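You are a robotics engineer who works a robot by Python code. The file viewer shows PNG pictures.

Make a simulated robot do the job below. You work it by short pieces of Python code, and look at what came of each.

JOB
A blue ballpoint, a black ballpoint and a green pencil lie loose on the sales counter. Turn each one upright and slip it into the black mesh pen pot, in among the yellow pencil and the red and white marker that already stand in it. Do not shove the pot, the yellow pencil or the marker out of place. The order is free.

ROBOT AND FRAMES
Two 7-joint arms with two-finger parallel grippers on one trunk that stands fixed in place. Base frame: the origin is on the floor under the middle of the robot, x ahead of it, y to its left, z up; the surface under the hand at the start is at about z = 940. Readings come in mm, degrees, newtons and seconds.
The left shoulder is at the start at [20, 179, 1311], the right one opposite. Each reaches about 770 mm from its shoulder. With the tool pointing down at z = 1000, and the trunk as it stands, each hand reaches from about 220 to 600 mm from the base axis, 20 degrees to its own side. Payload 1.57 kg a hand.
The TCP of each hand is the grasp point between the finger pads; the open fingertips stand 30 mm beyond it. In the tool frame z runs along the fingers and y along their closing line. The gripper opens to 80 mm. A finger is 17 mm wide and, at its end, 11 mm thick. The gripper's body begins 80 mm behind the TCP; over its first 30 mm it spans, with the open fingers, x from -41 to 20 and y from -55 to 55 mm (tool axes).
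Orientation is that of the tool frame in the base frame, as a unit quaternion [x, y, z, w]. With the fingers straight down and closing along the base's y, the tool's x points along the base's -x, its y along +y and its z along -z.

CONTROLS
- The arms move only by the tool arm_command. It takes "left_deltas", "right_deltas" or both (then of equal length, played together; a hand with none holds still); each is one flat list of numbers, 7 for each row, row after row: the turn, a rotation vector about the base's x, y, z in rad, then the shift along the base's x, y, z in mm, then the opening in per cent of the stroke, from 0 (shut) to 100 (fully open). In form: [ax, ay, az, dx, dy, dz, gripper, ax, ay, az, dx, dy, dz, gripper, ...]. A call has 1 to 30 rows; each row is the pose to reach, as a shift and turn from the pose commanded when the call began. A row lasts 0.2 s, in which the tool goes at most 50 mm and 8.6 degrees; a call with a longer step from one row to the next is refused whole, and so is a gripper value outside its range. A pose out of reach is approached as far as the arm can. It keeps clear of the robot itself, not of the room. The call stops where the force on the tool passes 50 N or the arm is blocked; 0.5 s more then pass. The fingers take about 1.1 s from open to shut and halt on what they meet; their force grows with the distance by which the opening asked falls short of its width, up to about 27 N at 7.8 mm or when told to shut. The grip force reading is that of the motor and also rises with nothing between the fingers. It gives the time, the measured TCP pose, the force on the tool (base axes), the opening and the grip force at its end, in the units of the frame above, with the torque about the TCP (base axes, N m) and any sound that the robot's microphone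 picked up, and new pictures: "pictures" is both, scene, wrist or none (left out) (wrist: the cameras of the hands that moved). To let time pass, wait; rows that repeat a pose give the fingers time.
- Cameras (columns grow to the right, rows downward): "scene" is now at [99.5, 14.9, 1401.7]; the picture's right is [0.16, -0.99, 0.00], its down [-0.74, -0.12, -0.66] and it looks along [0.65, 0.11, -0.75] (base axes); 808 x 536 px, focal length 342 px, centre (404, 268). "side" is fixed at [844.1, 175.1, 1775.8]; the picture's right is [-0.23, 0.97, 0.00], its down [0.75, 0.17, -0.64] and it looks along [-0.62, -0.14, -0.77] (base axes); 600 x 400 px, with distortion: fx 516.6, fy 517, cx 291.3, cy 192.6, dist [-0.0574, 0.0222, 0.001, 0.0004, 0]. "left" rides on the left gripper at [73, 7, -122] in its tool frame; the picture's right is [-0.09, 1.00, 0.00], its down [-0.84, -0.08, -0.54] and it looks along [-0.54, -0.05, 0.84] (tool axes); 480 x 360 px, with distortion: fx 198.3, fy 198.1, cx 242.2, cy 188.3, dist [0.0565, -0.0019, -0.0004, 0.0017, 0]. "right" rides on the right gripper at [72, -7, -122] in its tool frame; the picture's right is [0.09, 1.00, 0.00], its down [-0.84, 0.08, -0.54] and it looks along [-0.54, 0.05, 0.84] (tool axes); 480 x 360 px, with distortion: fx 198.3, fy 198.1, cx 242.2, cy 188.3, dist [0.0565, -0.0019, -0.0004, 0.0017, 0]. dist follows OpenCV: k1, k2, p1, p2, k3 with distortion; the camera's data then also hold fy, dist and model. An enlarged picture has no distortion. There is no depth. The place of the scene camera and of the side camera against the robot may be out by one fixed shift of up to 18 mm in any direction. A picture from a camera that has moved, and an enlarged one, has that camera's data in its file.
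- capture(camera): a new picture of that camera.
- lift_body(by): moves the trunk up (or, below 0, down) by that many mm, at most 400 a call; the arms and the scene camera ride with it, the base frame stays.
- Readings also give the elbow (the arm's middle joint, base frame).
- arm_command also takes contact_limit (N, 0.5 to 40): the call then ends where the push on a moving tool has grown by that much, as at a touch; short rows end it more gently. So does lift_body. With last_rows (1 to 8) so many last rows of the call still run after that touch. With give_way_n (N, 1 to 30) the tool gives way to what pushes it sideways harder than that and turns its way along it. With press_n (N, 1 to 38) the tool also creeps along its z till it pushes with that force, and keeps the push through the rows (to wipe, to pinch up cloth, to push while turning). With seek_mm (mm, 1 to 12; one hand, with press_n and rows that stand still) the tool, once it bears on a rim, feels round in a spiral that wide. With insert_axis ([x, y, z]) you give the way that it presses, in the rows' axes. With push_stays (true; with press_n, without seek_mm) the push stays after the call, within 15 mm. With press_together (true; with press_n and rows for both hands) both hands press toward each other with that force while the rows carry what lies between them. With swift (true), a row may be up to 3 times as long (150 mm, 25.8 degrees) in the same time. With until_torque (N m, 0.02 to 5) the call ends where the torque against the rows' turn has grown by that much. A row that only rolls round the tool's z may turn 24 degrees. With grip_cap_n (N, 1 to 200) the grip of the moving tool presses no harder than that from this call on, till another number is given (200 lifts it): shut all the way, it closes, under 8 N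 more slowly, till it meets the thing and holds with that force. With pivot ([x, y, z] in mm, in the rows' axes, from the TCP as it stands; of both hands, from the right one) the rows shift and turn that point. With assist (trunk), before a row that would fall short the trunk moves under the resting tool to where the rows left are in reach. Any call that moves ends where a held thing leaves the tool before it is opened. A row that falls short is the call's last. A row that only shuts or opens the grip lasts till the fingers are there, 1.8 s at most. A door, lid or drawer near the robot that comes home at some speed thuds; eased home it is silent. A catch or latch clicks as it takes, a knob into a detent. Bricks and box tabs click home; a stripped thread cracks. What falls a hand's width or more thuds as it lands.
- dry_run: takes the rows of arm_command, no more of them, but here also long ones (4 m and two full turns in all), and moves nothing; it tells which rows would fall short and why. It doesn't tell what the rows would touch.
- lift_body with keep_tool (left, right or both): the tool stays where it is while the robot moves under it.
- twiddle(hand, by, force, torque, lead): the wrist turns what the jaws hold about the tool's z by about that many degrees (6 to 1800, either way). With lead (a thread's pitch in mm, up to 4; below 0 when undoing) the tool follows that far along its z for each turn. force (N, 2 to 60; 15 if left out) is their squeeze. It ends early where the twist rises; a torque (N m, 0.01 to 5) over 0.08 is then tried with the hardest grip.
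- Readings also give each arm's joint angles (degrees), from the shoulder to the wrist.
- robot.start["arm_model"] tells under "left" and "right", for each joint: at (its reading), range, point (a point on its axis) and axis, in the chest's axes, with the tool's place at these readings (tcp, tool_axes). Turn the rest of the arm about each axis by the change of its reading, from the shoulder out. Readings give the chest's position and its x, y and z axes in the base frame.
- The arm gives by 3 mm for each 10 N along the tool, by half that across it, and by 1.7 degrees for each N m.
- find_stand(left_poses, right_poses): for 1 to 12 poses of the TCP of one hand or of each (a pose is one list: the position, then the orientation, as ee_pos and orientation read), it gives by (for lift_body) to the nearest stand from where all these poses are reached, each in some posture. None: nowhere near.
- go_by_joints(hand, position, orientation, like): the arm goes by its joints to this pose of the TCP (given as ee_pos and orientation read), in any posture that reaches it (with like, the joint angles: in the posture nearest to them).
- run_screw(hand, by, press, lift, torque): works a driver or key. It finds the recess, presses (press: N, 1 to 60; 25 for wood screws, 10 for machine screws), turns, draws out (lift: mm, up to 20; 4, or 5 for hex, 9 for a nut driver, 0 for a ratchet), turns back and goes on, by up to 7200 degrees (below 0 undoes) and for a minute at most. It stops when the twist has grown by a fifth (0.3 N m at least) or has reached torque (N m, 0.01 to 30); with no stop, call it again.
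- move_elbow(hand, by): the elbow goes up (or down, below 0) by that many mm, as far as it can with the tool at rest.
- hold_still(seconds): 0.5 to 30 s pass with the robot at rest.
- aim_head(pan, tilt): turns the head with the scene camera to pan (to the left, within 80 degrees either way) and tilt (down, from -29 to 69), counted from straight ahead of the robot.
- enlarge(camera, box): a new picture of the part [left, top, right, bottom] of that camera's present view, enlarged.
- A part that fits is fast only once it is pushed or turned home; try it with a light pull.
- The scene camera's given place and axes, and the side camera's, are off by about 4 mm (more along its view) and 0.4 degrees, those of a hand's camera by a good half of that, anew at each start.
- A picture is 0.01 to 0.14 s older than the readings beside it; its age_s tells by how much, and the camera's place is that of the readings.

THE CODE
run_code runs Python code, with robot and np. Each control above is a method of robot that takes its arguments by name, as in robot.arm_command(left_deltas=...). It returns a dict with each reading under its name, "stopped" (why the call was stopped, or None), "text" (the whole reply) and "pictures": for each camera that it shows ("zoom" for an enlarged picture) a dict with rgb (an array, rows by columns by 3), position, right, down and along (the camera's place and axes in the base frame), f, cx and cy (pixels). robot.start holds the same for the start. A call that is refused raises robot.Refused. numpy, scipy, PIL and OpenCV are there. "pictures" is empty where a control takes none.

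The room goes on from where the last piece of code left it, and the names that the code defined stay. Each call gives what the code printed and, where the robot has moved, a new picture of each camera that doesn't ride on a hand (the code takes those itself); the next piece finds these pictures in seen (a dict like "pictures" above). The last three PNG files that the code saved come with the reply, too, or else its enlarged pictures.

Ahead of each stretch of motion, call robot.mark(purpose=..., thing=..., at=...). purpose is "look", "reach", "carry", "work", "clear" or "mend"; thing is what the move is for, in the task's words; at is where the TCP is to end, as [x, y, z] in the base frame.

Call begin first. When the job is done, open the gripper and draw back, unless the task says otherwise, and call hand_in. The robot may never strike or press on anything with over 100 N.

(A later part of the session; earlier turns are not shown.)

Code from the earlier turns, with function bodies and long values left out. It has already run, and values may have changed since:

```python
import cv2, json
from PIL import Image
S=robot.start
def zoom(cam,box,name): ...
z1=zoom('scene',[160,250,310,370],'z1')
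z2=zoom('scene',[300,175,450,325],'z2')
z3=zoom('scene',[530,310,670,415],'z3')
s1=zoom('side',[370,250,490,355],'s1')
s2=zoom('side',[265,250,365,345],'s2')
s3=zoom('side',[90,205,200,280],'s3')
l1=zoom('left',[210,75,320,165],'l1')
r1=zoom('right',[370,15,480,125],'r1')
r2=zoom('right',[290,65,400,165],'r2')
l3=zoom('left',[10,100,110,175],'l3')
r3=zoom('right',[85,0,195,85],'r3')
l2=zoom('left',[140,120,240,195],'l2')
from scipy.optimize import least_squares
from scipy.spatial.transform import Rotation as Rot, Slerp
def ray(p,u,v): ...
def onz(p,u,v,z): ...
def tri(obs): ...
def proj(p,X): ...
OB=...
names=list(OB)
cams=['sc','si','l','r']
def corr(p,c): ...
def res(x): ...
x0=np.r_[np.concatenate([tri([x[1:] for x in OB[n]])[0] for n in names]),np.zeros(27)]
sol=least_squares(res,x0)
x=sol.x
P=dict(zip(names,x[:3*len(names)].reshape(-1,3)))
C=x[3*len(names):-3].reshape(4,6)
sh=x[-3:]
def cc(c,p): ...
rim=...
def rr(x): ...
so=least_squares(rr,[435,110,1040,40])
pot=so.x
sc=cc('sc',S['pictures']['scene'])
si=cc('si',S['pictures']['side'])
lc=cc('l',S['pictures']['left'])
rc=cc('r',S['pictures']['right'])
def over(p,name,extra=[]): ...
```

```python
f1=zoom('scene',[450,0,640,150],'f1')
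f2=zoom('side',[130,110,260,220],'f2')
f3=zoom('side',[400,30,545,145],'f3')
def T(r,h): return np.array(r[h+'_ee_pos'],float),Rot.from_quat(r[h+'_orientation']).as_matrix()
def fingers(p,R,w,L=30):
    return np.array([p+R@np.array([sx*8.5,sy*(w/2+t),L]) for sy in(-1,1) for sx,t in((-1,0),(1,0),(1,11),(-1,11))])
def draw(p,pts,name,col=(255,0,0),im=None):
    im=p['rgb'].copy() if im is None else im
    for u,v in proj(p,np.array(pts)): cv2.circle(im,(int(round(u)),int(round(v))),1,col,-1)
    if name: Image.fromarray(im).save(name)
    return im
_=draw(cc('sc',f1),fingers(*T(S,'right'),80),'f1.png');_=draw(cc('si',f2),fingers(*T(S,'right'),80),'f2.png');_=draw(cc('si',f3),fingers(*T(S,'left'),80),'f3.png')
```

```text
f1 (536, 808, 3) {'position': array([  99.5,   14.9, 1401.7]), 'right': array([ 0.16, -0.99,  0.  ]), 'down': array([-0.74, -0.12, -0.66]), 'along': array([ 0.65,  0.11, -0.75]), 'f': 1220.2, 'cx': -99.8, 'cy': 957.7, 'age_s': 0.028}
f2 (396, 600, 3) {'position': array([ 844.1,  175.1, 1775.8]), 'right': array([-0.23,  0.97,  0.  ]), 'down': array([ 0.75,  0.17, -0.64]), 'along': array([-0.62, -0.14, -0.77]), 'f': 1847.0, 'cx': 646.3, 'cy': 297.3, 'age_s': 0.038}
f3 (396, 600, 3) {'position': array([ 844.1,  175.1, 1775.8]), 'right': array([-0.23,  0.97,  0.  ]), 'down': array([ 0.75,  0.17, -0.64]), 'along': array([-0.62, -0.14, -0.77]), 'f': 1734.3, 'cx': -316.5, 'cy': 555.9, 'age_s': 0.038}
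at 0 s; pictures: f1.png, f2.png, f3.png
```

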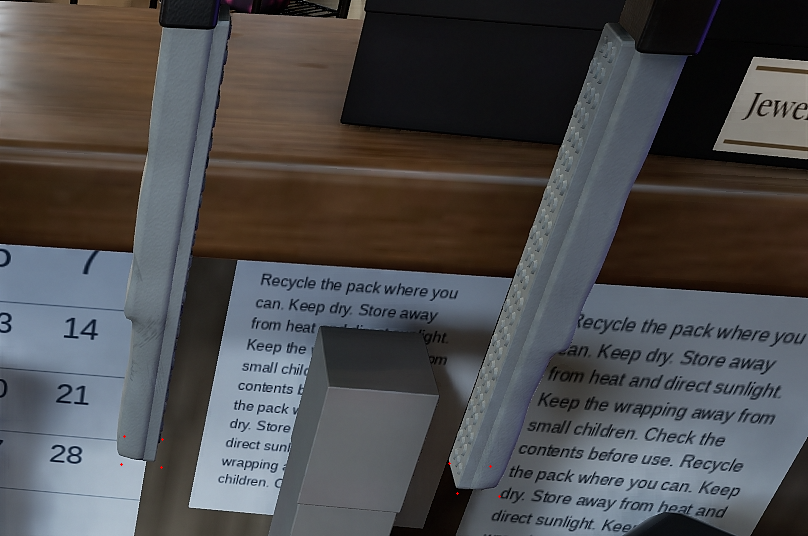

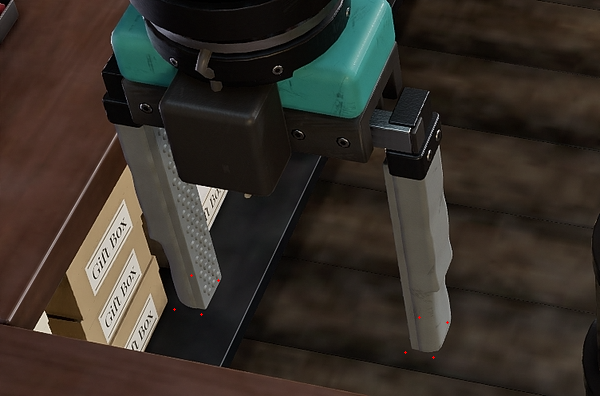

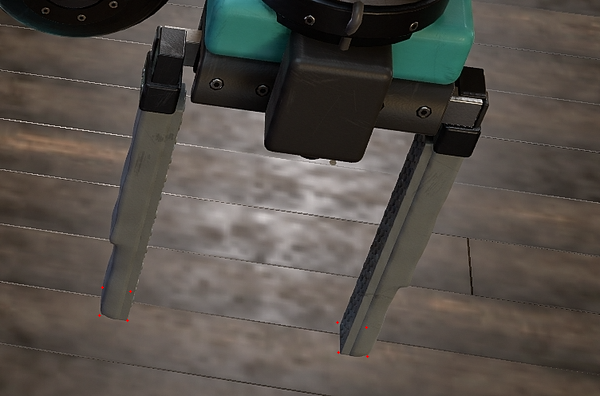

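```python
from scipy.interpolate import CubicSpline
Z=np.array([0,0,1.])
def un(v): v=np.array(v,float); return v/np.linalg.norm(v)
def graspR(d,a,camside):
    d=un([d[0],d[1],0]);a=np.radians(a)
    z=-Z*np.cos(a)+d*np.sin(a); x=camside*(d*np.cos(a)+Z*np.sin(a))
    return np.c_[x,np.cross(z,x),z]
def graspP(G,R,table,clear=0.8):
    # fingertip face centre over G, lowest corner 'clear' above the table
    c=np.array([G[0],G[1],table+clear+8.5*abs(R[2,0])])
    return c-30*R[:,2]
def uprightR(d_tool,heading,down=-Z):
    # pen direction d_tool (tool frame) -> down; tool z heading as given
    def fr(a,b): a=un(a);b=un(b-(b@a)*a);return np.c_[a,b,np.cross(a,b)]
    h=np.radians(heading)
    return fr(down,np.array([np.cos(h),np.sin(h),0]))@fr(d_tool,Z).T
cmd={h:list(T(S,h)) for h in('left','right')}; grip={'left':100.,'right':100.}
def rows(h,poses):
    p0,R0=cmd[h];out=[]
    for p,R,g in poses: out+=list(Rot.from_matrix(R@R0.T).as_rotvec())+list(p-p0)+[float(g)]
    return [float(v) for v in out]
def ss(t,a=0,b=1): t=np.clip((t-a)/(b-a),0,1); return t*t*(3-2*t)
def bez(pts,t):
    pts=[np.array(p,float) for p in pts]
    while len(pts)>1: pts=[a*(1-t)+b*t for a,b in zip(pts,pts[1:])]
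    return pts[0]
def slerp(A,B,t): return Rot.from_rotvec(Rot.from_matrix(B@A.T).as_rotvec()*t).as_matrix()@A
def ang(A,B): return np.degrees(Rot.from_matrix(B@A.T).magnitude())
def sample(f,mm=36,deg=7.5,nmin=3):
    ts=np.linspace(0,1,400);Q=[f(t) for t in ts]
    c=np.r_[0,np.cumsum([max(np.linalg.norm(b[0]-a[0])/mm,ang(a[1],b[1])/deg,1e-6) for a,b in zip(Q,Q[1:])])]
    n=max(nmin,int(np.ceil(c[-1]+2)))
    w=np.array([min(1,(i+1)/3,(n-i)/3) for i in range(n)]);s=np.cumsum(w)/w.sum()*c[-1]
    return [f(t) for t in np.interp(s,c,ts)]
AM=S['arm_model'];chest=np.array(S['chest position'])
def fk(h,q):
    m=AM[h];R=np.eye(3);t=np.zeros(3);pts=[]
    for i in range(7):
        a=un(m['axis'][i]);p=np.array(m['point'][i]);Ri=Rot.from_rotvec(a*np.radians(q[i]-m['at'][i])).as_matrix()
        pts.append(R@p+t+chest); t=t+R@(p-Ri@p);R=R@Ri
    return R@np.array(m['tcp'])+t+chest,R@np.array(m['tool_axes']).T,pts
def ik(h,p,R,q0):
    rg=np.array(AM[h]['range'])
    def f(q):
        a,B,_=fk(h,q);return np.r_[a-p,Rot.from_matrix(B@R.T).as_rotvec()*300,(q-q0)*0.02,(q-rg.mean(1))/(rg[:,1]-rg[:,0])*1.0]
    s=least_squares(f,np.clip(q0,rg[:,0]+.1,rg[:,1]-.1),bounds=(rg[:,0],rg[:,1]));return s.x,np.linalg.norm(s.fun[:6])
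def sim(h,poses,q,every=3):
    q=np.array(q,float)
    for i,(p,R,g) in enumerate(poses):
        q,e=ik(h,p,R,q)
        if i%every==0 or i==len(poses)-1 or e>1: print(i,p.round(0),q.round(0),'elbow',fk(h,q)[2][3].round(0),round(e,1))
    return q
table=943.5
dk=un((P['black_tip']-P['black_btn'])*[1,1,0]);Gk=P['black_tip']-116*dk
Rk=graspR(dk,20,1);pk=graspP(Gk,Rk,table)
pre=pk-45*Rk[:,2]
p0,R0=cmd['left']
A=sample(lambda t:(bez([p0,p0+[50,20,-90],pre+[10,-4,110],pre],t),slerp(R0,Rk,ss(t,0,.9)),100-62*ss(t,0,.8)))
q=sim('left',A,S['left_joint angles'])
Ru=uprightR(Rk.T@dk,-15);tipT=Rk.T@(P['black_tip']-pk);print(tipT)
pu=np.array([425,92,1065])-Ru@tipT
B=sample(lambda t:(bez([pk,pk+[0,0,170],pu+[0,150,90],pu+[0,0,70],pu],t),slerp(Rk,Ru,ss(t,.08,.8)),0))
q=sim('left',[(pk,Rk,0)]+B,q)
print(robot.dry_run(left_deltas=rows('left',A[::2]+[(pk,Rk,30)]+B))['text'])
db=un((P['blue_tip']-P['blue_btn'])*[1,1,0]);Gb=P['blue_tip']-116*db
Rb=graspR(db,20,-1);pb=graspP(Gb,Rb,table)
Cc=sample(lambda t:(bez([pu,pb+[0,0,150],pb],t),slerp(Ru,Rb,ss(t,0,.8)),0))
q=sim('left',Cc,q)
Ru2=uprightR(Rb.T@db,-60);tipT2=Rb.T@(P['blue_tip']-pb);pu2=np.array([412,103,1065])-Ru2@tipT2
D=sample(lambda t:(bez([pb,pb+[0,0,170],pu2+[0,50,70],pu2],t),slerp(Rb,Ru2,ss(t,.08,.85)),0))
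q=sim('left',D,q)
print(robot.dry_run(left_deltas=rows('left',A[::4]+[(pk,Rk,30)]+B[::3]+Cc[::3]+D[::3]+D[-1:]))['text'])
```

```text
0 [ 310.  263. 1326.] [ -14.  126.   39.  108.  -50.   97. -143.] elbow [  85.  405. 1486.] 0.0
3 [ 353.  283. 1246.] [ -28.  129.   33.  103.  -55.   88. -153.] elbow [ 130.  397. 1473.] 0.0
6 [ 395.  304. 1153.] [ -49.  137.   32.   87.  -54.   83. -167.] elbow [ 202.  368. 1440.] 0.0
8 [ 413.  315. 1087.] [ -66.  138.   41.   76.  -60.   84. -172.] elbow [ 236.  361. 1385.] 1.3
9 [ 417.  319. 1052.] [ -66.  141.   33.   77.  -57.   76. -172.] elbow [ 244.  351. 1386.] 15.0
10 [ 418.  321. 1029.] [ -66.  143.   28.   79.  -55.   71. -172.] elbow [ 248.  345. 1387.] 22.2
11 [ 417.  321. 1018.] [ -66.  144.   26.   80.  -54.   68. -172.] elbow [ 251.  341. 1387.] 25.7
[109.74   0.    67.65]
0 [402. 324. 975.] [ -66.  146.   18.   85.  -51.   57. -172.] elbow [ 255.  334. 1388.] 35.1
1 [402. 324. 987.] [ -66.  145.   20.   84.  -52.   60. -172.] elbow [ 253.  338. 1387.] 29.6
2 [ 402.  323. 1010.] [ -66.  143.   25.   82.  -54.   66. -172.] elbow [ 248.  346. 1386.] 19.9
3 [ 402.  319. 1045.] [ -66.  139.   32.   80.  -57.   75. -172.] elbow [ 240.  357. 1384.] 7.1
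6 [ 401.  291. 1139.] [ -45.  131.   31.   97.  -61.   71. -164.] elbow [ 180.  387. 1440.] 0.0
9 [ 401.  257. 1190.] [ -27.  122.   28.  117.  -74.   58. -151.] elbow [ 117.  418. 1449.] 0.0
12 [ 400.  219. 1222.] [ -17.  114.   24.  134.  -99.   48. -129.] elbow [  81.  440. 1429.] 0.0
15 [ 400.  170. 1238.] [ -21.  118.   22.  144. -144.   42.  -90.] elbow [  96.  432. 1437.] 17.8
16 [ 400.  143. 1237.] [ -33.  123.   27.  144. -164.   47.  -72.] elbow [ 133.  415. 1442.] 33.1
17 [ 400.  112. 1222.] [ -66.  121.   60.  144. -164.   62.  -83.] elbow [ 180.  417. 1368.] 35.3
18 [ 400.  100. 1203.] [ -66.  127.   58.  144. -164.   66.  -79.] elbow [ 202.  398. 1377.] 34.9
19 [ 400.   99. 1191.] [ -66.  128.   57.  144. -164.   68.  -77.] elbow [ 207.  393. 1379.] 36.7
left hand would fall short: row 6, 7, 8, 9, 22, 23, 24, 25, 26 (row 6: joint 1, 7 at its end (1 is at the shoulder); short by 48.0 mm and 0.0 degrees; the last pose is in reach with the trunk moved by 100.0 mm; with assist the robot looks for a place from which the rows are in reach)
0 [ 396.  108. 1187.] [ -66.  125.   56.  144. -164.   65.  -80.] elbow [ 196.  404. 1373.] 41.5
1 [ 387.  127. 1178.] [ -66.  119.   54.  144. -164.   60.  -83.] elbow [ 171.  424. 1362.] 46.2
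2 [ 375.  153. 1162.] [ -66.  112.   50.  144. -164.   56.  -86.] elbow [ 146.  440. 1349.] 45.3
3 [ 367.  171. 1148.] [ -49.  118.   30.  144. -163.   53.  -76.] elbow [ 147.  430. 1390.] 43.1
4 [ 360.  186. 1136.] [ -35.  136.   11.  144. -164.   45.  -54.] elbow [ 163.  379. 1470.] 37.6
5 [ 355.  198. 1122.] [ -31.  147.    4.  144. -163.   39.  -42.] elbow [ 171.  336. 1507.] 28.9
6 [ 349.  210. 1109.] [ -31.  147.    4.  144. -154.   37.  -47.] elbow [ 170.  336. 1507.] 17.6
7 [ 345.  220. 1093.] [ -32.  147.    4.  144. -146.   36.  -51.] elbow [ 173.  336. 1505.] 4.2
9 [ 335.  242. 1042.] [ -41.  147.    4.  137. -133.   32.  -59.] elbow [ 201.  337. 1478.] 0.0
12 [331. 251. 975.] [ -58.  137.   11.  131. -144.   40.  -59.] elbow [ 219.  372. 1402.] 0.0
0 [331. 251. 987.] [ -56.  137.   11.  132. -142.   40.  -61.] elbow [ 213.  375. 1411.] 0.0
3 [ 338.  242. 1072.] [ -33.  138.    6.  134. -106.   31.  -83.] elbow [ 162.  370. 1481.] 0.0
6 [ 347.  231. 1119.] [ -26.  124.   12.  127.  -72.   42. -103.] elbow [ 118.  416. 1452.] 0.0
9 [ 356.  219. 1149.] [ -25.  116.   17.  120.  -55.   48. -103.] elbow [ 102.  436. 1424.] 0.0
12 [ 365.  207. 1173.] [-25. 111.  18. 116. -43.  49. -98.] elbow [  91.  448. 1401.] 0.0
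15 [ 373.  194. 1192.] [-25. 105.  17. 116. -34.  44. -89.] elbow [  79.  457. 1378.] 0.0
18 [ 383.  176. 1207.] [-23. 100.  15. 120. -27.  34. -80.] elbow [  68.  464. 1356.] 0.0
21 [ 398.  133. 1200.] [-44. 104.  30. 125. -11.  16. -85.] elbow [  94.  458. 1355.] 0.0
22 [ 399.  126. 1191.] [-49. 104.  34. 125.  -8.  14. -88.] elbow [ 101.  457. 1351.] 0.0
left hand would fall short: row 4, 5, 6, 10, 11, 12, 13, 14, 15 (row 4: joint 1, 7 at its end (1 is at the shoulder); short by 88.0 mm and 2.0 degrees; another posture of the arm reaches the last pose; with assist the robot looks for a place from which the rows are in reach)
at 0 s; pictures: scene, side
```

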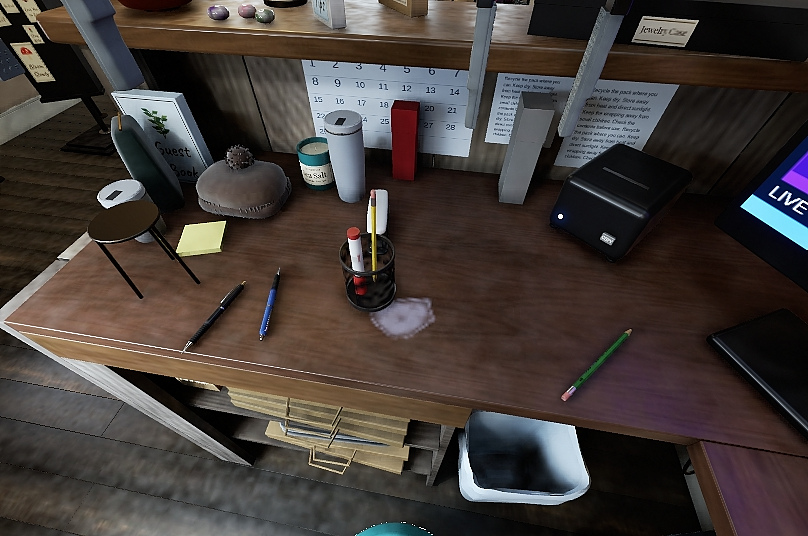

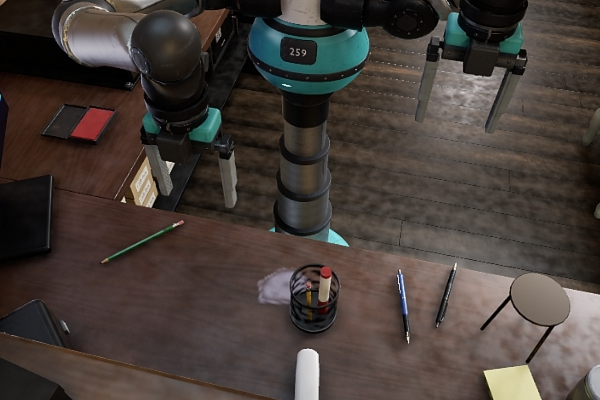

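```python
import time
def rod(a,th):
    K=np.array([[0,-a[2],a[1]],[a[2],0,-a[0]],[-a[1],a[0],0]]);return np.eye(3)+np.sin(th)*K+(1-np.cos(th))*K@K
MD={h:dict(ax=[un(a) for a in AM[h]['axis']],pt=np.array(AM[h]['point']),at=np.array(AM[h]['at']),rg=np.array(AM[h]['range']),tcp=np.array(AM[h]['tcp']),ta=np.array(AM[h]['tool_axes']).T) for h in AM}
def fkj(h,q):
    m=MD[h];R=np.eye(3);t=np.zeros(3);pts=[];axs=[]
    for i in range(7):
        a=m['ax'][i];p=m['pt'][i];Ri=rod(a,np.radians(q[i]-m['at'][i]))
        pts.append(R@p+t+chest);axs.append(R@a); t=t+R@(p-Ri@p);R=R@Ri
    e=R@m['tcp']+t+chest;pts=np.array(pts);axs=np.array(axs)
    J=np.r_[np.cross(axs,e-pts).T,axs.T*300]*np.pi/180
    return e,R@m['ta'],pts,J
def fk(h,q): return fkj(h,q)[:3]
def ik(h,p,R,q,it=40,cen=0.0):
    rg=MD[h]['rg'];q=np.array(q,float)
    for k in range(it):
        e,B,pts,J=fkj(h,q);r=np.r_[p-e,Rot.from_matrix(R@B.T).as_rotvec()*300]
        if np.linalg.norm(r)<.2 and k>3: break
        m=np.minimum(q-rg[:,0],rg[:,1]-q)
        g=np.sign(rg.mean(1)-q)*np.clip(1-m/30,0,1)**2*cen*(k<4)
        W=np.ones(7)
        for _ in range(2):
            Jp=(W[:,None]*J.T)@np.linalg.inv(J@(W[:,None]*J.T)+.05*np.eye(6))
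            dq=Jp@r+(np.eye(7)-Jp@J)@g
            W[((q+dq<rg[:,0])|(q+dq>rg[:,1]))&(m<1)]=1e-4
        dq*=min(1,15/max(1e-9,np.abs(dq).max()));q=np.clip(q+dq,rg[:,0],rg[:,1])
    return q,np.linalg.norm(r)
rng=np.random.default_rng(0)
def margin(h,q): rg=MD[h]['rg'];return np.minimum(q-rg[:,0],rg[:,1]-q).min()
def sols(h,p,R,n=80):
    rg=MD[h]['rg'];out=[]
    for i in range(n):
        q,e=ik(h,p,R,rng.uniform(rg[:,0],rg[:,1]),60)
        if e<1: out.append(q)
    out.sort(key=lambda q:-margin(h,q));keep=[]
    for q in out:
        if all(np.abs(q-k).max()>35 for k in keep): keep.append(q)
    for q in keep[:8]: print('   ',q.round(0),'m',round(margin(h,q)),'elbow',fk(h,q)[2][3].round(0))
    return keep
t0=time.time()
for cs in(1,-1):
    R=graspR(dk,15,cs);p=graspP(Gk,R,table);print('black grasp',cs);sols('left',p,R)
    for hd in(-30,-60):
        Ru=uprightR(R.T@dk,hd);pu=np.array([425,92,1055])-Ru@R.T@(P['black_tip']-p);print(' over pot',cs,hd);sols('left',pu,Ru)
    R=graspR(db,20,cs);p=graspP(Gb,R,table);print('blue grasp',cs);sols('left',p,R)
print(time.time()-t0)
```

```text
black grasp 1
    [ 75.  53. -93.  77.  88. -88.  13.] m 27 elbow [ 208.  396. 1259.]
    [  97.   48. -130.   77.  107.  -72.   11.] m 17 elbow [ 231.  380. 1318.]
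    [  96.  -12.  129.   77. -122.  -62.  -61.] m 11 elbow [ 309.  138. 1324.]
    [ 54. -15.  59.  77. 115. 106. 117.] m 8 elbow [ 260.  125. 1156.]
    [ 87. -17. 114.  77.  72.  71. 115.] m 6 elbow [ 304.  116. 1288.]
    [  83.   53. -107.   77.  -85.   82. -167.] m 5 elbow [ 216.  393. 1281.]
    [  43.   44.  -38.   77.   57. -111.    5.] m 4 elbow [ 188.  368. 1166.]
    [  53.   50.  -57.   77. -110.  103. -170.] m 2 elbow [ 193.  386. 1200.]
 over pot 1 -30
 over pot 1 -60
    [ 26.  70. -34. 122. 115. -27. -45.] m 22 elbow [  91.  447. 1220.]
    [ 13.  23.  10. 122.  82. -78. -35.] m 22 elbow [ 104.  299. 1059.]
    [ 59.  77. -73. 122. -40.  17. 115.] m 22 elbow [ 101.  457. 1273.]
    [-43. 124.  12. 122.  69.  30.  19.] m 22 elbow [ 156.  416. 1416.]
    [ 13.  23.  10. 122. -98.  78. 144.] m 22 elbow [ 105.  296. 1058.]
    [ 25.  69. -32. 122. -66.  28. 136.] m 22 elbow [  90.  446. 1216.]
    [ 104.   76. -122.  122.    3.   13.   75.] m 22 elbow [ 115.  455. 1320.]
    [ -46.  119.   18.  122. -118.  -25. -156.] m 16 elbow [ 145.  429. 1396.]
blue grasp 1
    [  69.   73. -100.  131. -136.   68.   82.] m 13 elbow [ 123.  449. 1267.]
    [  42.   72.  -70.  131.   43.  -74. -104.] m 13 elbow [ 104.  448. 1233.]
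    [   6.   58.  -26.  131.   37.  -88. -121.] m 13 elbow [  63.  419. 1151.]
    [   7.   59.  -27.  131. -142.   87.   60.] m 13 elbow [  64.  421. 1154.]
    [  95.   69. -130.  131.   44.  -61.  -90.] m 13 elbow [ 147.  442. 1305.]
    [-58. 138.  11. 131.  35. -40. -58.] m 8 elbow [ 220.  371. 1403.]
    [ -58.  141.    9.  131. -147.   38.  126.] m 6 elbow [ 227.  360. 1410.]
    [ 106.   64. -143.  131. -136.   56.   96.] m 4 elbow [ 162.  433. 1329.]
black grasp -1
    [  84.   52. -108.   77.  -85.   81.   13.] m 34 elbow [ 216.  393. 1283.]
    [  57.   51.  -64.   77. -107.  100.   11.] m 15 elbow [ 195.  390. 1212.]
    [ 98. -11. 132.  77.  54.  60. -59.] m 12 elbow [ 309.  145. 1333.]
    [  54.  -15.   58.   77.  -64. -106.  117.] m 8 elbow [ 260.  126. 1154.]
    [ 54. -15.  58.  77. 116. 106. -63.] m 8 elbow [ 260.  126. 1154.]
    [  86.  -18.  112.   77. -106.  -73.  114.] m 5 elbow [ 303.  115. 1283.]
    [  77.   53.  -96.   77.   89.  -86. -167.] m 5 elbow [ 210.  396. 1264.]
    [  99.   46. -136.   77.  111.  -69. -170.] m 2 elbow [ 236.  375. 1328.]
 over pot -1 -30
 over pot -1 -60
    [ 48.  76. -60. 122. 131. -19. 122.] m 22 elbow [  98.  456. 1260.]
    [ 13.  20.  12. 122.  81. -81. 144.] m 22 elbow [ 108.  284. 1054.]
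    [ 50.  76. -62. 122. -47.  19. -59.] m 22 elbow [  99.  456. 1262.]
    [ 11.  40.  -0. 122. -89.  59. -34.] m 22 elbow [  89.  367. 1099.]
    [  89.   77. -106.  122.  -15.   14.  -88.] m 22 elbow [ 109.  457. 1303.]
    [  18.    5.   21.  122. -107.   97.  -40.] m 18 elbow [ 132.  214. 1045.]
    [ -48.  116.   22.  122.   56.   22. -152.] m 18 elbow [ 139.  436. 1383.]
    [ -55.  111.   31.  122. -137.  -18.   40.] m 11 elbow [ 130.  445. 1361.]
blue grasp -1
    [  71.   73. -102.  131. -136.   68.  -97.] m 13 elbow [ 125.  448. 1269.]
    [ 57.  73. -87. 131.  43. -71.  79.] m 13 elbow [ 115.  449. 1252.]
    [ 24.  68. -49. 131.  41. -79.  70.] m 13 elbow [  88.  442. 1204.]
    [ -2.  42. -11. 131.  30. -98.  44.] m 13 elbow [  40.  369. 1091.]
    [  93.   69. -128.  131.   44.  -62.   89.] m 13 elbow [ 145.  443. 1302.]
    [-58. 139.  10. 131.  35. -39. 123.] m 8 elbow [ 223.  367. 1406.]
    [ -59.  137.   12.  131. -144.   41.  -59.] m 7 elbow [ 218.  374. 1401.]
    [   4.  -16.   23.  131.  -12. -108.  -20.] m 7 elbow [  67.  110. 1032.]
6.242486238479614
at 0 s; pictures: none, as the robot has not moved
```

```python
Rb=graspR(db,15,-1);pb=graspP(Gb,Rb,table);preb=pb-55*Rb[:,2]
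qs=np.array(S['left_joint angles'])
qb,e=ik('left',preb,Rb,[75,70,-98,128,-120,68,-100]);print(preb,qb,e,fk('left',qb)[2][3])
for t in np.linspace(0,1,9):
    p,R,pts=fk('left',qs+(qb-qs)*t);print(p,R[:,2],pts[3])
def polar(r,az,z): return np.array([pot[0]+r*np.cos(np.radians(az)),pot[1]+r*np.sin(np.radians(az)),z])
def leanDir(az,lean): l=np.radians(lean);a=np.radians(az);return -np.array([np.sin(l)*np.cos(a),np.sin(l)*np.sin(a),np.cos(l)])
dT=Rb.T@db;tipT=Rb.T@(P['blue_tip']-pb)
Ru=uprightR(dT,-48);pu=polar(22,240,1060)-Ru@tipT
Rf=uprightR(dT,-42,leanDir(240,8));pf=polar(17,240,947)-Rf@tipT
D=sample(lambda t:(bez([pb,pb+[0,0,170],pu+[-50,20,40],pu],t),slerp(Rb,Ru,ss(t,.08,.85)),0))
E=sample(lambda t:(pu+(pf-pu)*t,slerp(Ru,Rf,t),0))
q=sim('left',[(pb,Rb,0)]+D+E,qb)
```

```text
[ 319.25  248.28 1028.6 ] [  78.79   75.66  -97.53  135.27 -120.08   75.27 -103.4 ] 3.1036683719940145e-06 [ 115.83  454.02 1289.18]
[ 303.65  260.72 1336.78] [ 0. -0. -1.] [  82.17  404.29 1487.59]
[ 300.64  324.72 1303.01] [ 0.04  0.04 -1.  ] [  49.51  426.71 1464.51]
[ 292.43  369.66 1257.94] [ 0.06  0.06 -1.  ] [  26.72  445.2  1432.87]
[ 286.6   390.67 1205.51] [ 0.07  0.06 -1.  ] [  15.93  458.93 1396.53]
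[ 287.31  387.79 1152.54] [ 0.07  0.06 -1.  ] [  17.84  467.45 1359.96]
[ 294.48  364.96 1105.7 ] [ 0.09  0.05 -0.99] [  31.56  470.72 1327.63]
[ 304.9   328.8  1069.22] [ 0.13  0.05 -0.99] [  54.79  469.09 1303.4 ]
[ 314.28  287.21 1044.08] [ 0.19  0.05 -0.98] [  84.18  463.23 1290.08]
[ 319.25  248.28 1028.6 ] [ 0.25  0.05 -0.97] [ 115.83  454.02 1289.18]
0 [333. 251. 975.] [  73.   71. -101.  127. -127.   68. -102.] elbow [ 132.  446. 1272.] 0.0
3 [ 335.  244. 1046.] [  82.   74.  -95.  132. -114.   76. -104.] elbow [ 124.  452. 1294.] 0.0
6 [ 339.  226. 1100.] [ 87.  77. -88. 128. -92.  74. -98.] elbow [ 110.  457. 1308.] 0.0
9 [ 343.  210. 1130.] [ 87.  81. -86. 124. -78.  67. -91.] elbow [  93.  462. 1310.] 0.0
12 [ 348.  194. 1151.] [ 85.  85. -85. 123. -67.  57. -83.] elbow [  73.  466. 1310.] 0.0
15 [ 354.  178. 1169.] [ 83.  89. -87. 126. -58.  43. -74.] elbow [  53.  469. 1310.] 0.0
18 [ 362.  159. 1183.] [ 80.  92. -89. 131. -54.  25. -62.] elbow [  40.  471. 1309.] 0.0
21 [ 378.  131. 1194.] [  74.   88.  -90.  138. -122.    6.   20.] elbow [  56.  469. 1302.] 0.1
24 [ 403.  109. 1174.] [  59.   79.  -76.  134. -153.   10.   48.] elbow [  92.  460. 1276.] 0.0
27 [ 398.  101. 1099.] [  12.   66.  -40.  132. -164.   18.   35.] elbow [  70.  437. 1184.] 0.0
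29 [ 396.   98. 1070.] [   4.   59.  -34.  129. -164.   19.   25.] elbow [  53.  419. 1149.] 0.0
at 0 s; pictures: none, as the robot has not moved
```

```python
def show(r,h):
    print(r['stopped'],{k.replace(h+'_',''):v for k,v in r.items() if k.startswith(h) or k in('time_s','chest position')})
robot.mark(purpose='reach',thing='blue ballpoint',at=pb.round(1).tolist())
r=robot.go_by_joints(hand='left',position=preb.tolist(),orientation=Rot.from_matrix(Rb).as_quat().tolist(),like=qb.tolist())
print(r['text']);cmd['left']=[preb.copy(),Rb.copy()]
a1=robot.capture(camera='left')['pictures']['left']
Image.fromarray(a1['rgb']).resize((1440,1080),Image.LANCZOS).save('a1.png')
print([proj(cc('l',a1),P[n]) for n in('blue_tip','blue_ring','blue_btn','black_btn','black_ring','black_tip')])
```

```text
time_s: 4.4
left_ee_pos: [318.5, 247.9, 1029.2]
left_orientation: [-0.104, 0.986, 0.013, 0.131]
left_contact_force: [0.1, -0.3, 0.1]
left_ft_torque: [0.01, 0.03, -0.01]
left_gripper_width: 80.0
left_finger_force: 0.1
left_joint angles: [75.3, 76.0, -93.6, 135.7, -120.3, 76.2, -103.7]
left_elbow: [114.9, 453.1, 1284.1]
right_ee_pos: [445.6, -55.7, 1261.2]
right_orientation: [0.0, 1.0, 0.0, 0.0]
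right_contact_force: [0.6, 0.3, 0.0]
right_ft_torque: [0.01, 0.06, 0.01]
right_gripper_width: 80.2
right_finger_force: 0.1
right_joint angles: [100.5, 20.7, -73.6, 77.9, -84.1, 111.6, -120.3]
right_elbow: [297.5, -259.0, 1370.2]
trunk travel left (down, up): [-365.0, 205.0]
chest position: [-0.9, -0.4, 1311.9]
chest axes: [[1.0, 0.0, 0.0001], [0.0, 1.0, 0.0], [-0.0001, 0.0, 1.0]]
head pan, tilt: [9.4, 48.8]
[array([250.48, 208.17]), array([245.61, 169.24]), array([241.64, 123.93]), array([285.94, 193.52]), array([308.42, 163.22]), array([361.71,  93.73])]
at 4 s; pictures: scene, side, a1.png
```

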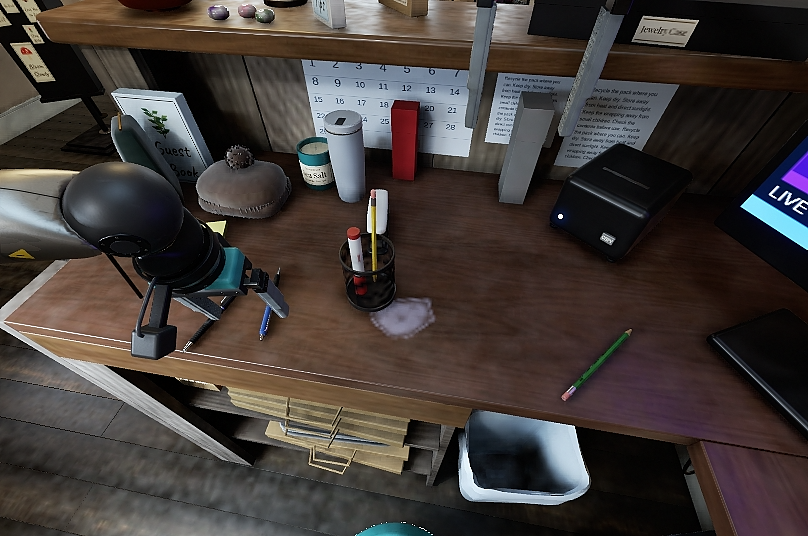

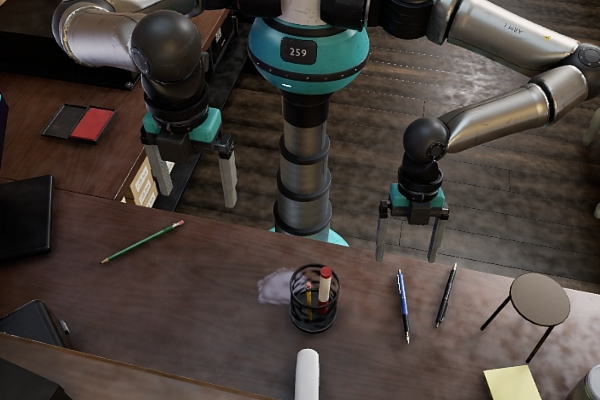

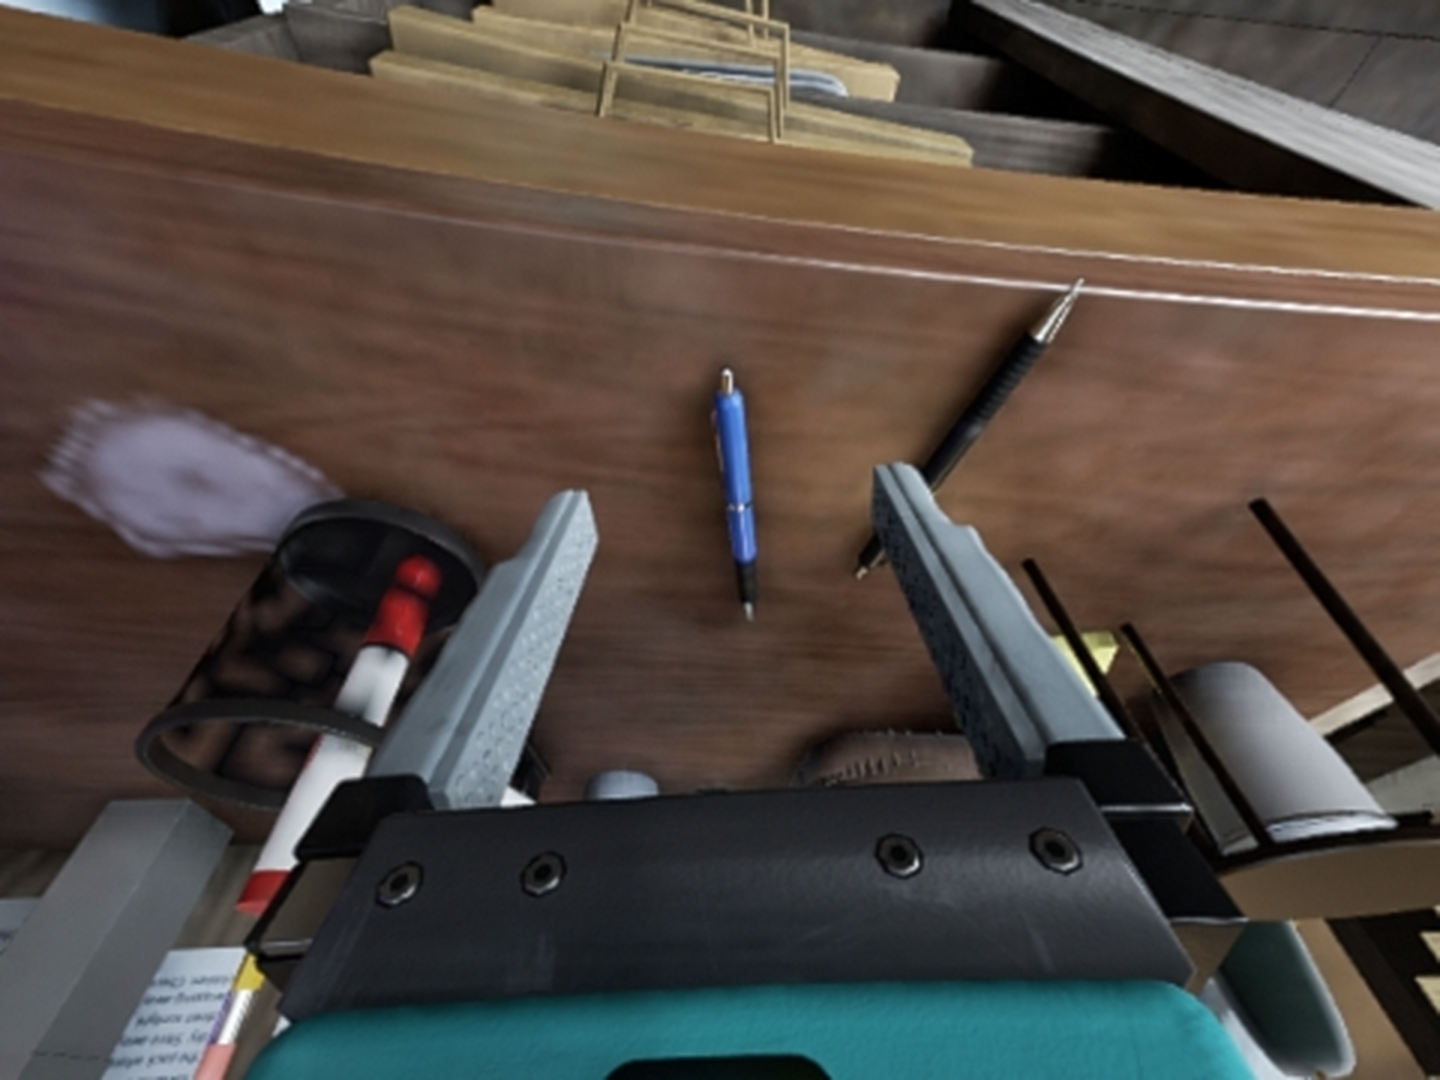

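```python
def zoom(cam,box,name,k=1):
    r=robot.enlarge(camera=cam,box=box); p=r['pictures']['zoom']
    im=Image.fromarray(p['rgb'])
    if k!=1:
        im=im.resize((im.width*k,im.height*k),Image.LANCZOS);p=dict(p);p['rgb']=np.array(im)
        for a in('f','cx','cy'): p[a]=p[a]*k
    im.save(name+'.png'); return p
rA=r
a2=zoom('left',[175,110,315,215],'a2',2)
a3=zoom('left',[300,80,440,195],'a3',2)
a4=zoom('side',[360,225,480,305],'a4',2)
```

```text
at 4 s; pictures: a2.png, a3.png, a4.png
```

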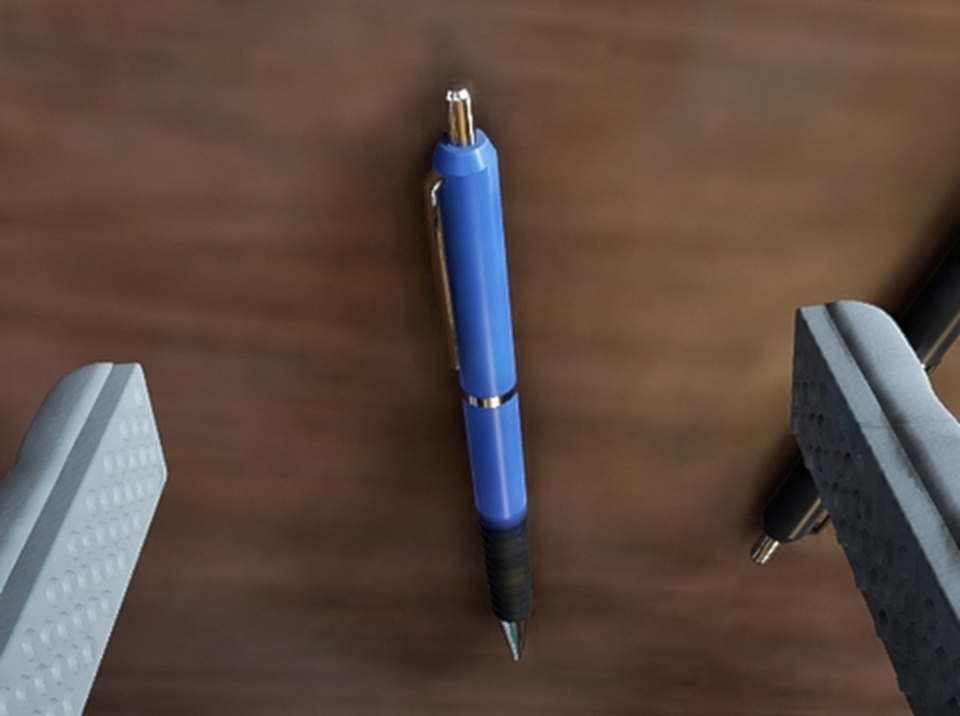

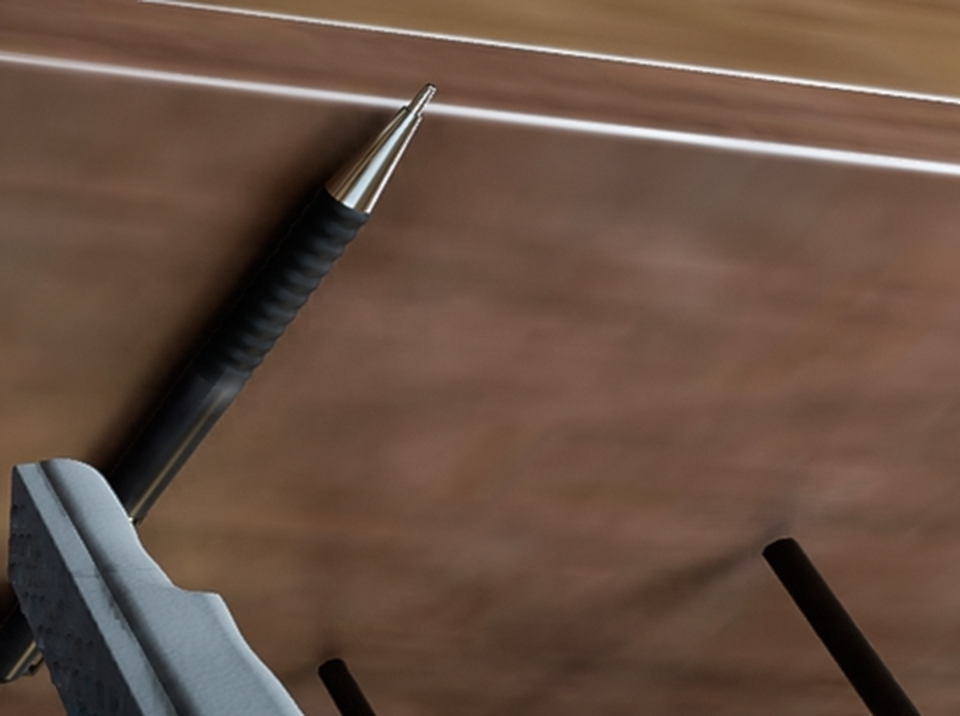

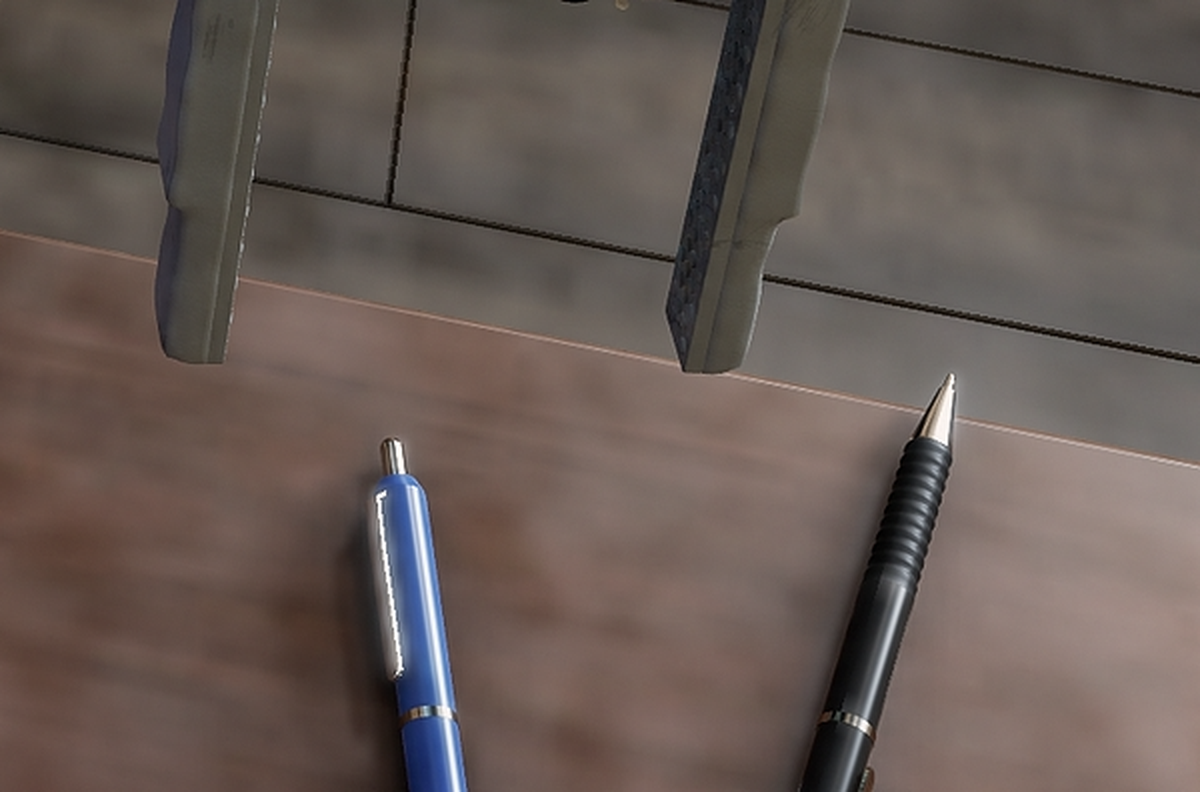

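```python
OB['blue_tip'].append(('l',a2,517,660));OB['blue_btn'].append(('l',a2,458,97));OB['black_btn'].append(('l',a2,759,559));OB['black_tip'].append(('l',a3,431,86))
OB['leg'].append(('l',a3,779,551))
for n in('blue_ring','black_ring'): OB.pop(n,None)
OB['yellow_tip']=[('sc',z2,403.5,386),('si',s2,279,297)]
TL0,TR0,TL1=T(S,'left'),T(S,'right'),T(rA,'left');RP=S['pictures']['right']
FO=[('l',a2,TL1,80,1,-1,139,363),('l',a2,TL1,80,-1,-1,168,473),('l',a2,TL1,80,1,1,797,308),('l',a2,TL1,80,-1,1,791,430),
('si',a4,TL1,80,-1,-1,223,363),('si',a4,TL1,80,-1,1,683,372),('si',a4,TL1,80,1,1,666,313),
('sc',f1,TR0,80,1,1,155,460),('sc',f1,TR0,80,1,-1,460,489),('sc',f1,TR0,80,-1,-1,449,461),
('si',f2,TR0,80,-1,-1,206,309),('si',f2,TR0,80,1,-1,221,277),('si',f2,TR0,80,-1,1,411,348),
('si',f3,TL0,80,-1,-1,128,320),('si',f3,TL0,80,-1,1,340,353),('si',f3,TL0,80,1,1,341,323),
('r',RP,TR0,80,1,-1,193,146),('r',RP,TR0,80,-1,-1,194,163.5),('r',RP,TR0,80,1,1,295.5,156),('r',RP,TR0,80,-1,1,292,172.5)]
def corr2(p,c,s):
    B=np.c_[p['right'],p['down'],p['along']];B2=B@Rot.from_rotvec(np.radians(c[3:])).as_matrix()
    q=dict(p);q['position']=p['position']+B@c[:3]+s;q['right'],q['down'],q['along']=B2.T;return q
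def cc(c,p): return corr2(p,C[cams.index(c)],sh*(c in('sc','si')))
KN=[]
def bundle():
    global P,C,sh,FG
    names=list(OB);n=3*len(names)
    def res(x):
        Pp=x[:n].reshape(-1,3);Cx=x[n:n+24].reshape(4,6);s=x[n+24:n+27];L,hw,dy=x[-3:];r=[]
        def one(c,p,X,u,v):
            q=corr2(p,Cx[cams.index(c)],s*(c in('sc','si')));d=(X-q['position'])@q['along']
            return list((proj(q,X)-[u,v])*d/p['f']/0.5)
        for nm,X in zip(names,Pp):
            for c,p,u,v in OB[nm]: r+=one(c,p,X,u,v)
        for c,p,(tp,tR),w,sx,sy,u,v in FO: r+=one(c,p,tp+tR@np.array([sx*hw,sy*(w/2+dy),L]),u,v)
        for i in range(4):
            k=1 if i<2 else .55
            r+=list(Cx[i,:3]/(np.array([2.5,2.5,4])*k))+list(Cx[i,3:]/(.3*k))
        for nm,z in KN: r.append((Pp[names.index(nm)][2]-z)/.4)
        return np.array(r+list(s/9)+[(L-30)/.5,(hw-8.5)/1,dy/.5])
    x0=np.r_[np.concatenate([tri([x[1:] for x in OB[k]])[0] for k in names]),np.zeros(27),30,8.5,0]
    so=least_squares(res,x0);x=so.x;sd=np.sqrt(np.diag(np.linalg.inv(so.jac.T@so.jac)))
    P=dict(zip(names,x[:n].reshape(-1,3)));C=x[n:n+24].reshape(4,6);sh=x[n+24:n+27];FG=x[-3:]
    for i,k in enumerate(names): print(k,P[k],sd[3*i:3*i+3])
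    print(C,sh,FG,so.cost,len(so.fun),np.abs(so.fun).max())
bundle()
so=least_squares(rr,[435,110,1040,40]);print('rim',so.x,so.fun.round(1));pot=so.x
```

```text
blue_tip [442.82 274.37 945.89] [0.39 0.35 0.67]
blue_btn [311.8  244.93 958.74] [0.36 0.34 0.71]
black_tip [279.83 337.43 961.82] [0.41 0.44 0.83]
black_btn [405.01 315.02 951.21] [0.39 0.38 0.67]
green_tip [ 425.92 -301.16  924.73] [0.65 0.95 1.28]
green_end [ 298.97 -180.99  930.84] [0.6  0.68 1.22]
green_cone [ 414.42 -289.64  925.86] [0.64 0.91 1.27]
marker_top [ 424.96  123.42 1078.98] [0.37 0.38 0.71]
yellow_top [ 471.82  104.87 1111.25] [0.39 0.37 0.68]
leg [381.78 398.83 949.64] [0.42 0.47 0.69]
yellow_tip [444.72 109.   937.48] [0.51 0.42 0.96]
[[  8.44 -11.81   7.05  -3.35  -0.38   0.64]
 [  8.37  -3.71  26.31  -0.02  -0.59  -1.14]
 [  4.13   1.07  33.84   2.32  -1.47   0.01]
 [ -5.34   4.78  14.81   1.84   1.43  -0.22]] [11.42 -7.07  1.97] [30.95  6.91 -2.53] 9924.476597342004 156 89.0559400766092
rim [ 427.77  110.85 1032.04   38.92] [-2.2  2.3 -3.7 -0.2 -4.1  0.6 -0.4  1.2  0.3 -0.1  0.4 -0.6  0.4  1.2  0.  -0.5  0.5  1.   1.3 -1.1  2.  -0.1 -5.1  1.8  4.2  1.5 -0.6]
at 4 s; pictures: none, as the robot has not moved
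```

```python
OB.pop('leg');bundle()
so=least_squares(rr,[435,110,1040,40]);print('rim',so.x,so.fun.round(1));pot=so.x
q=cc('l',a2);print('barrel dia',(516-459)*(((P['blue_btn']*.6+P['blue_tip']*.4)-q['position'])@q['along'])/q['f'])
q=cc('sc',z3);print('pencil dia',26*(((P['green_tip']*.5+P['green_end']*.5)-q['position'])@q['along'])/q['f'])
```

```text
blue_tip [453.8  277.73 944.73] [0.41 0.36 0.67]
blue_btn [315.18 247.58 946.09] [0.38 0.35 0.73]
black_tip [276.09 349.94 945.25] [0.43 0.47 0.85]
black_btn [414.93 322.37 944.65] [0.41 0.39 0.68]
green_tip [ 429.77 -300.85  944.33] [0.63 0.9  1.21]
green_end [ 301.41 -181.9   944.77] [0.59 0.65 1.16]
green_cone [ 418.27 -289.46  944.89] [0.62 0.87 1.2 ]
marker_top [ 428.83  123.85 1078.73] [0.38 0.37 0.71]
yellow_top [ 476.05  105.14 1113.31] [0.4  0.37 0.67]
yellow_tip [451.55 107.32 941.31] [0.52 0.42 0.93]
[[ 2.09 -0.11  1.98 -0.16  0.34 -0.37]
 [ 1.33 -0.55  0.45 -0.08 -0.05 -0.11]
 [ 0.66 -1.85 -5.41  0.21 -0.2  -0.14]
 [-1.89  1.96  5.89  0.12  0.2  -0.18]] [  1.42 -10.31  -3.82] [30.16  7.98  0.78] 36.74701872681194 146 2.6760044241896606
rim [ 432.52  109.17 1034.18   39.53] [-0.3  0.1 -0.4 -0.1 -0.4  0.9  0.5 -0.5 -0.  -0.  -0.2 -0.2 -0.1  0.9  0.1 -0.1  0.1 -0.3 -0.1  0.1  1.   0.4 -0.5 -0.6  0.5 -0.2 -0.4]
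barrel dia 10.15770229279556
pencil dia 7.259744515747159
at 4 s; pictures: none, as the robot has not moved
```

```python
table=940.2
db=un((P['blue_tip']-P['blue_btn'])*[1,1,0]);Gb=P['blue_tip']-116*db
Rb=graspR(db,13,-1);pb=graspP(Gb,Rb,table,0.8)
def go(h,poses,**kw):
    r=robot.arm_command(**{h+'_deltas':rows(h,poses)},**kw)
    if r['stopped']: cmd[h]=list(T(r,h))
    else: cmd[h]=[np.array(poses[-1][0],float),poses[-1][1].copy()]
    grip[h]=poses[-1][2];show(r,h);p,R=T(r,h);print('err',p-poses[-1][0],np.degrees(Rot.from_matrix(R@poses[-1][1].T).as_rotvec()))
    extra=[l for l in r['text'].splitlines() if not l.startswith(('left_','right_','time_s','trunk','chest','head'))]
    if extra: print(extra)
    return r
p0,R0=cmd['left']
A=sample(lambda t:(p0+(pb-p0)*t,slerp(R0,Rb,t),100-65*ss(t,0,.7)),mm=12)
print(len(A),robot.dry_run(left_deltas=rows('left',A))['text'])
robot.mark(purpose='reach',thing='blue ballpoint',at=pb.round(1).tolist())
r=go('left',A)
b1=zoom('left',[175,110,315,215],'b1',2)
```

```text
7 every row is in reach
None {'time_s': 6.1, 'ee_pos': [333.3, 251.2, 971.0], 'orientation': [-0.107, 0.988, 0.012, 0.114], 'contact_force': [0.2, 0.0, 0.1], 'ft_torque': [-0.01, -0.02, 0.0], 'gripper_width': 28.3, 'finger_force': 0.0, 'joint angles': [68.9, 70.9, -96.4, 126.0, -125.1, 69.4, -104.6], 'elbow': [131.6, 447.3, 1264.6], "left joints allow a turn about the tool's z of": [70.0, -280.0], 'chest position': [-0.7, -0.4, 1311.9]}
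err [-0.56 -0.44 -1.14] [-0.   -0.16  0.08]
["left joints allow a turn about the tool's z of: [70.0, -280.0]"]
at 6 s; pictures: scene, side, b1.png
```

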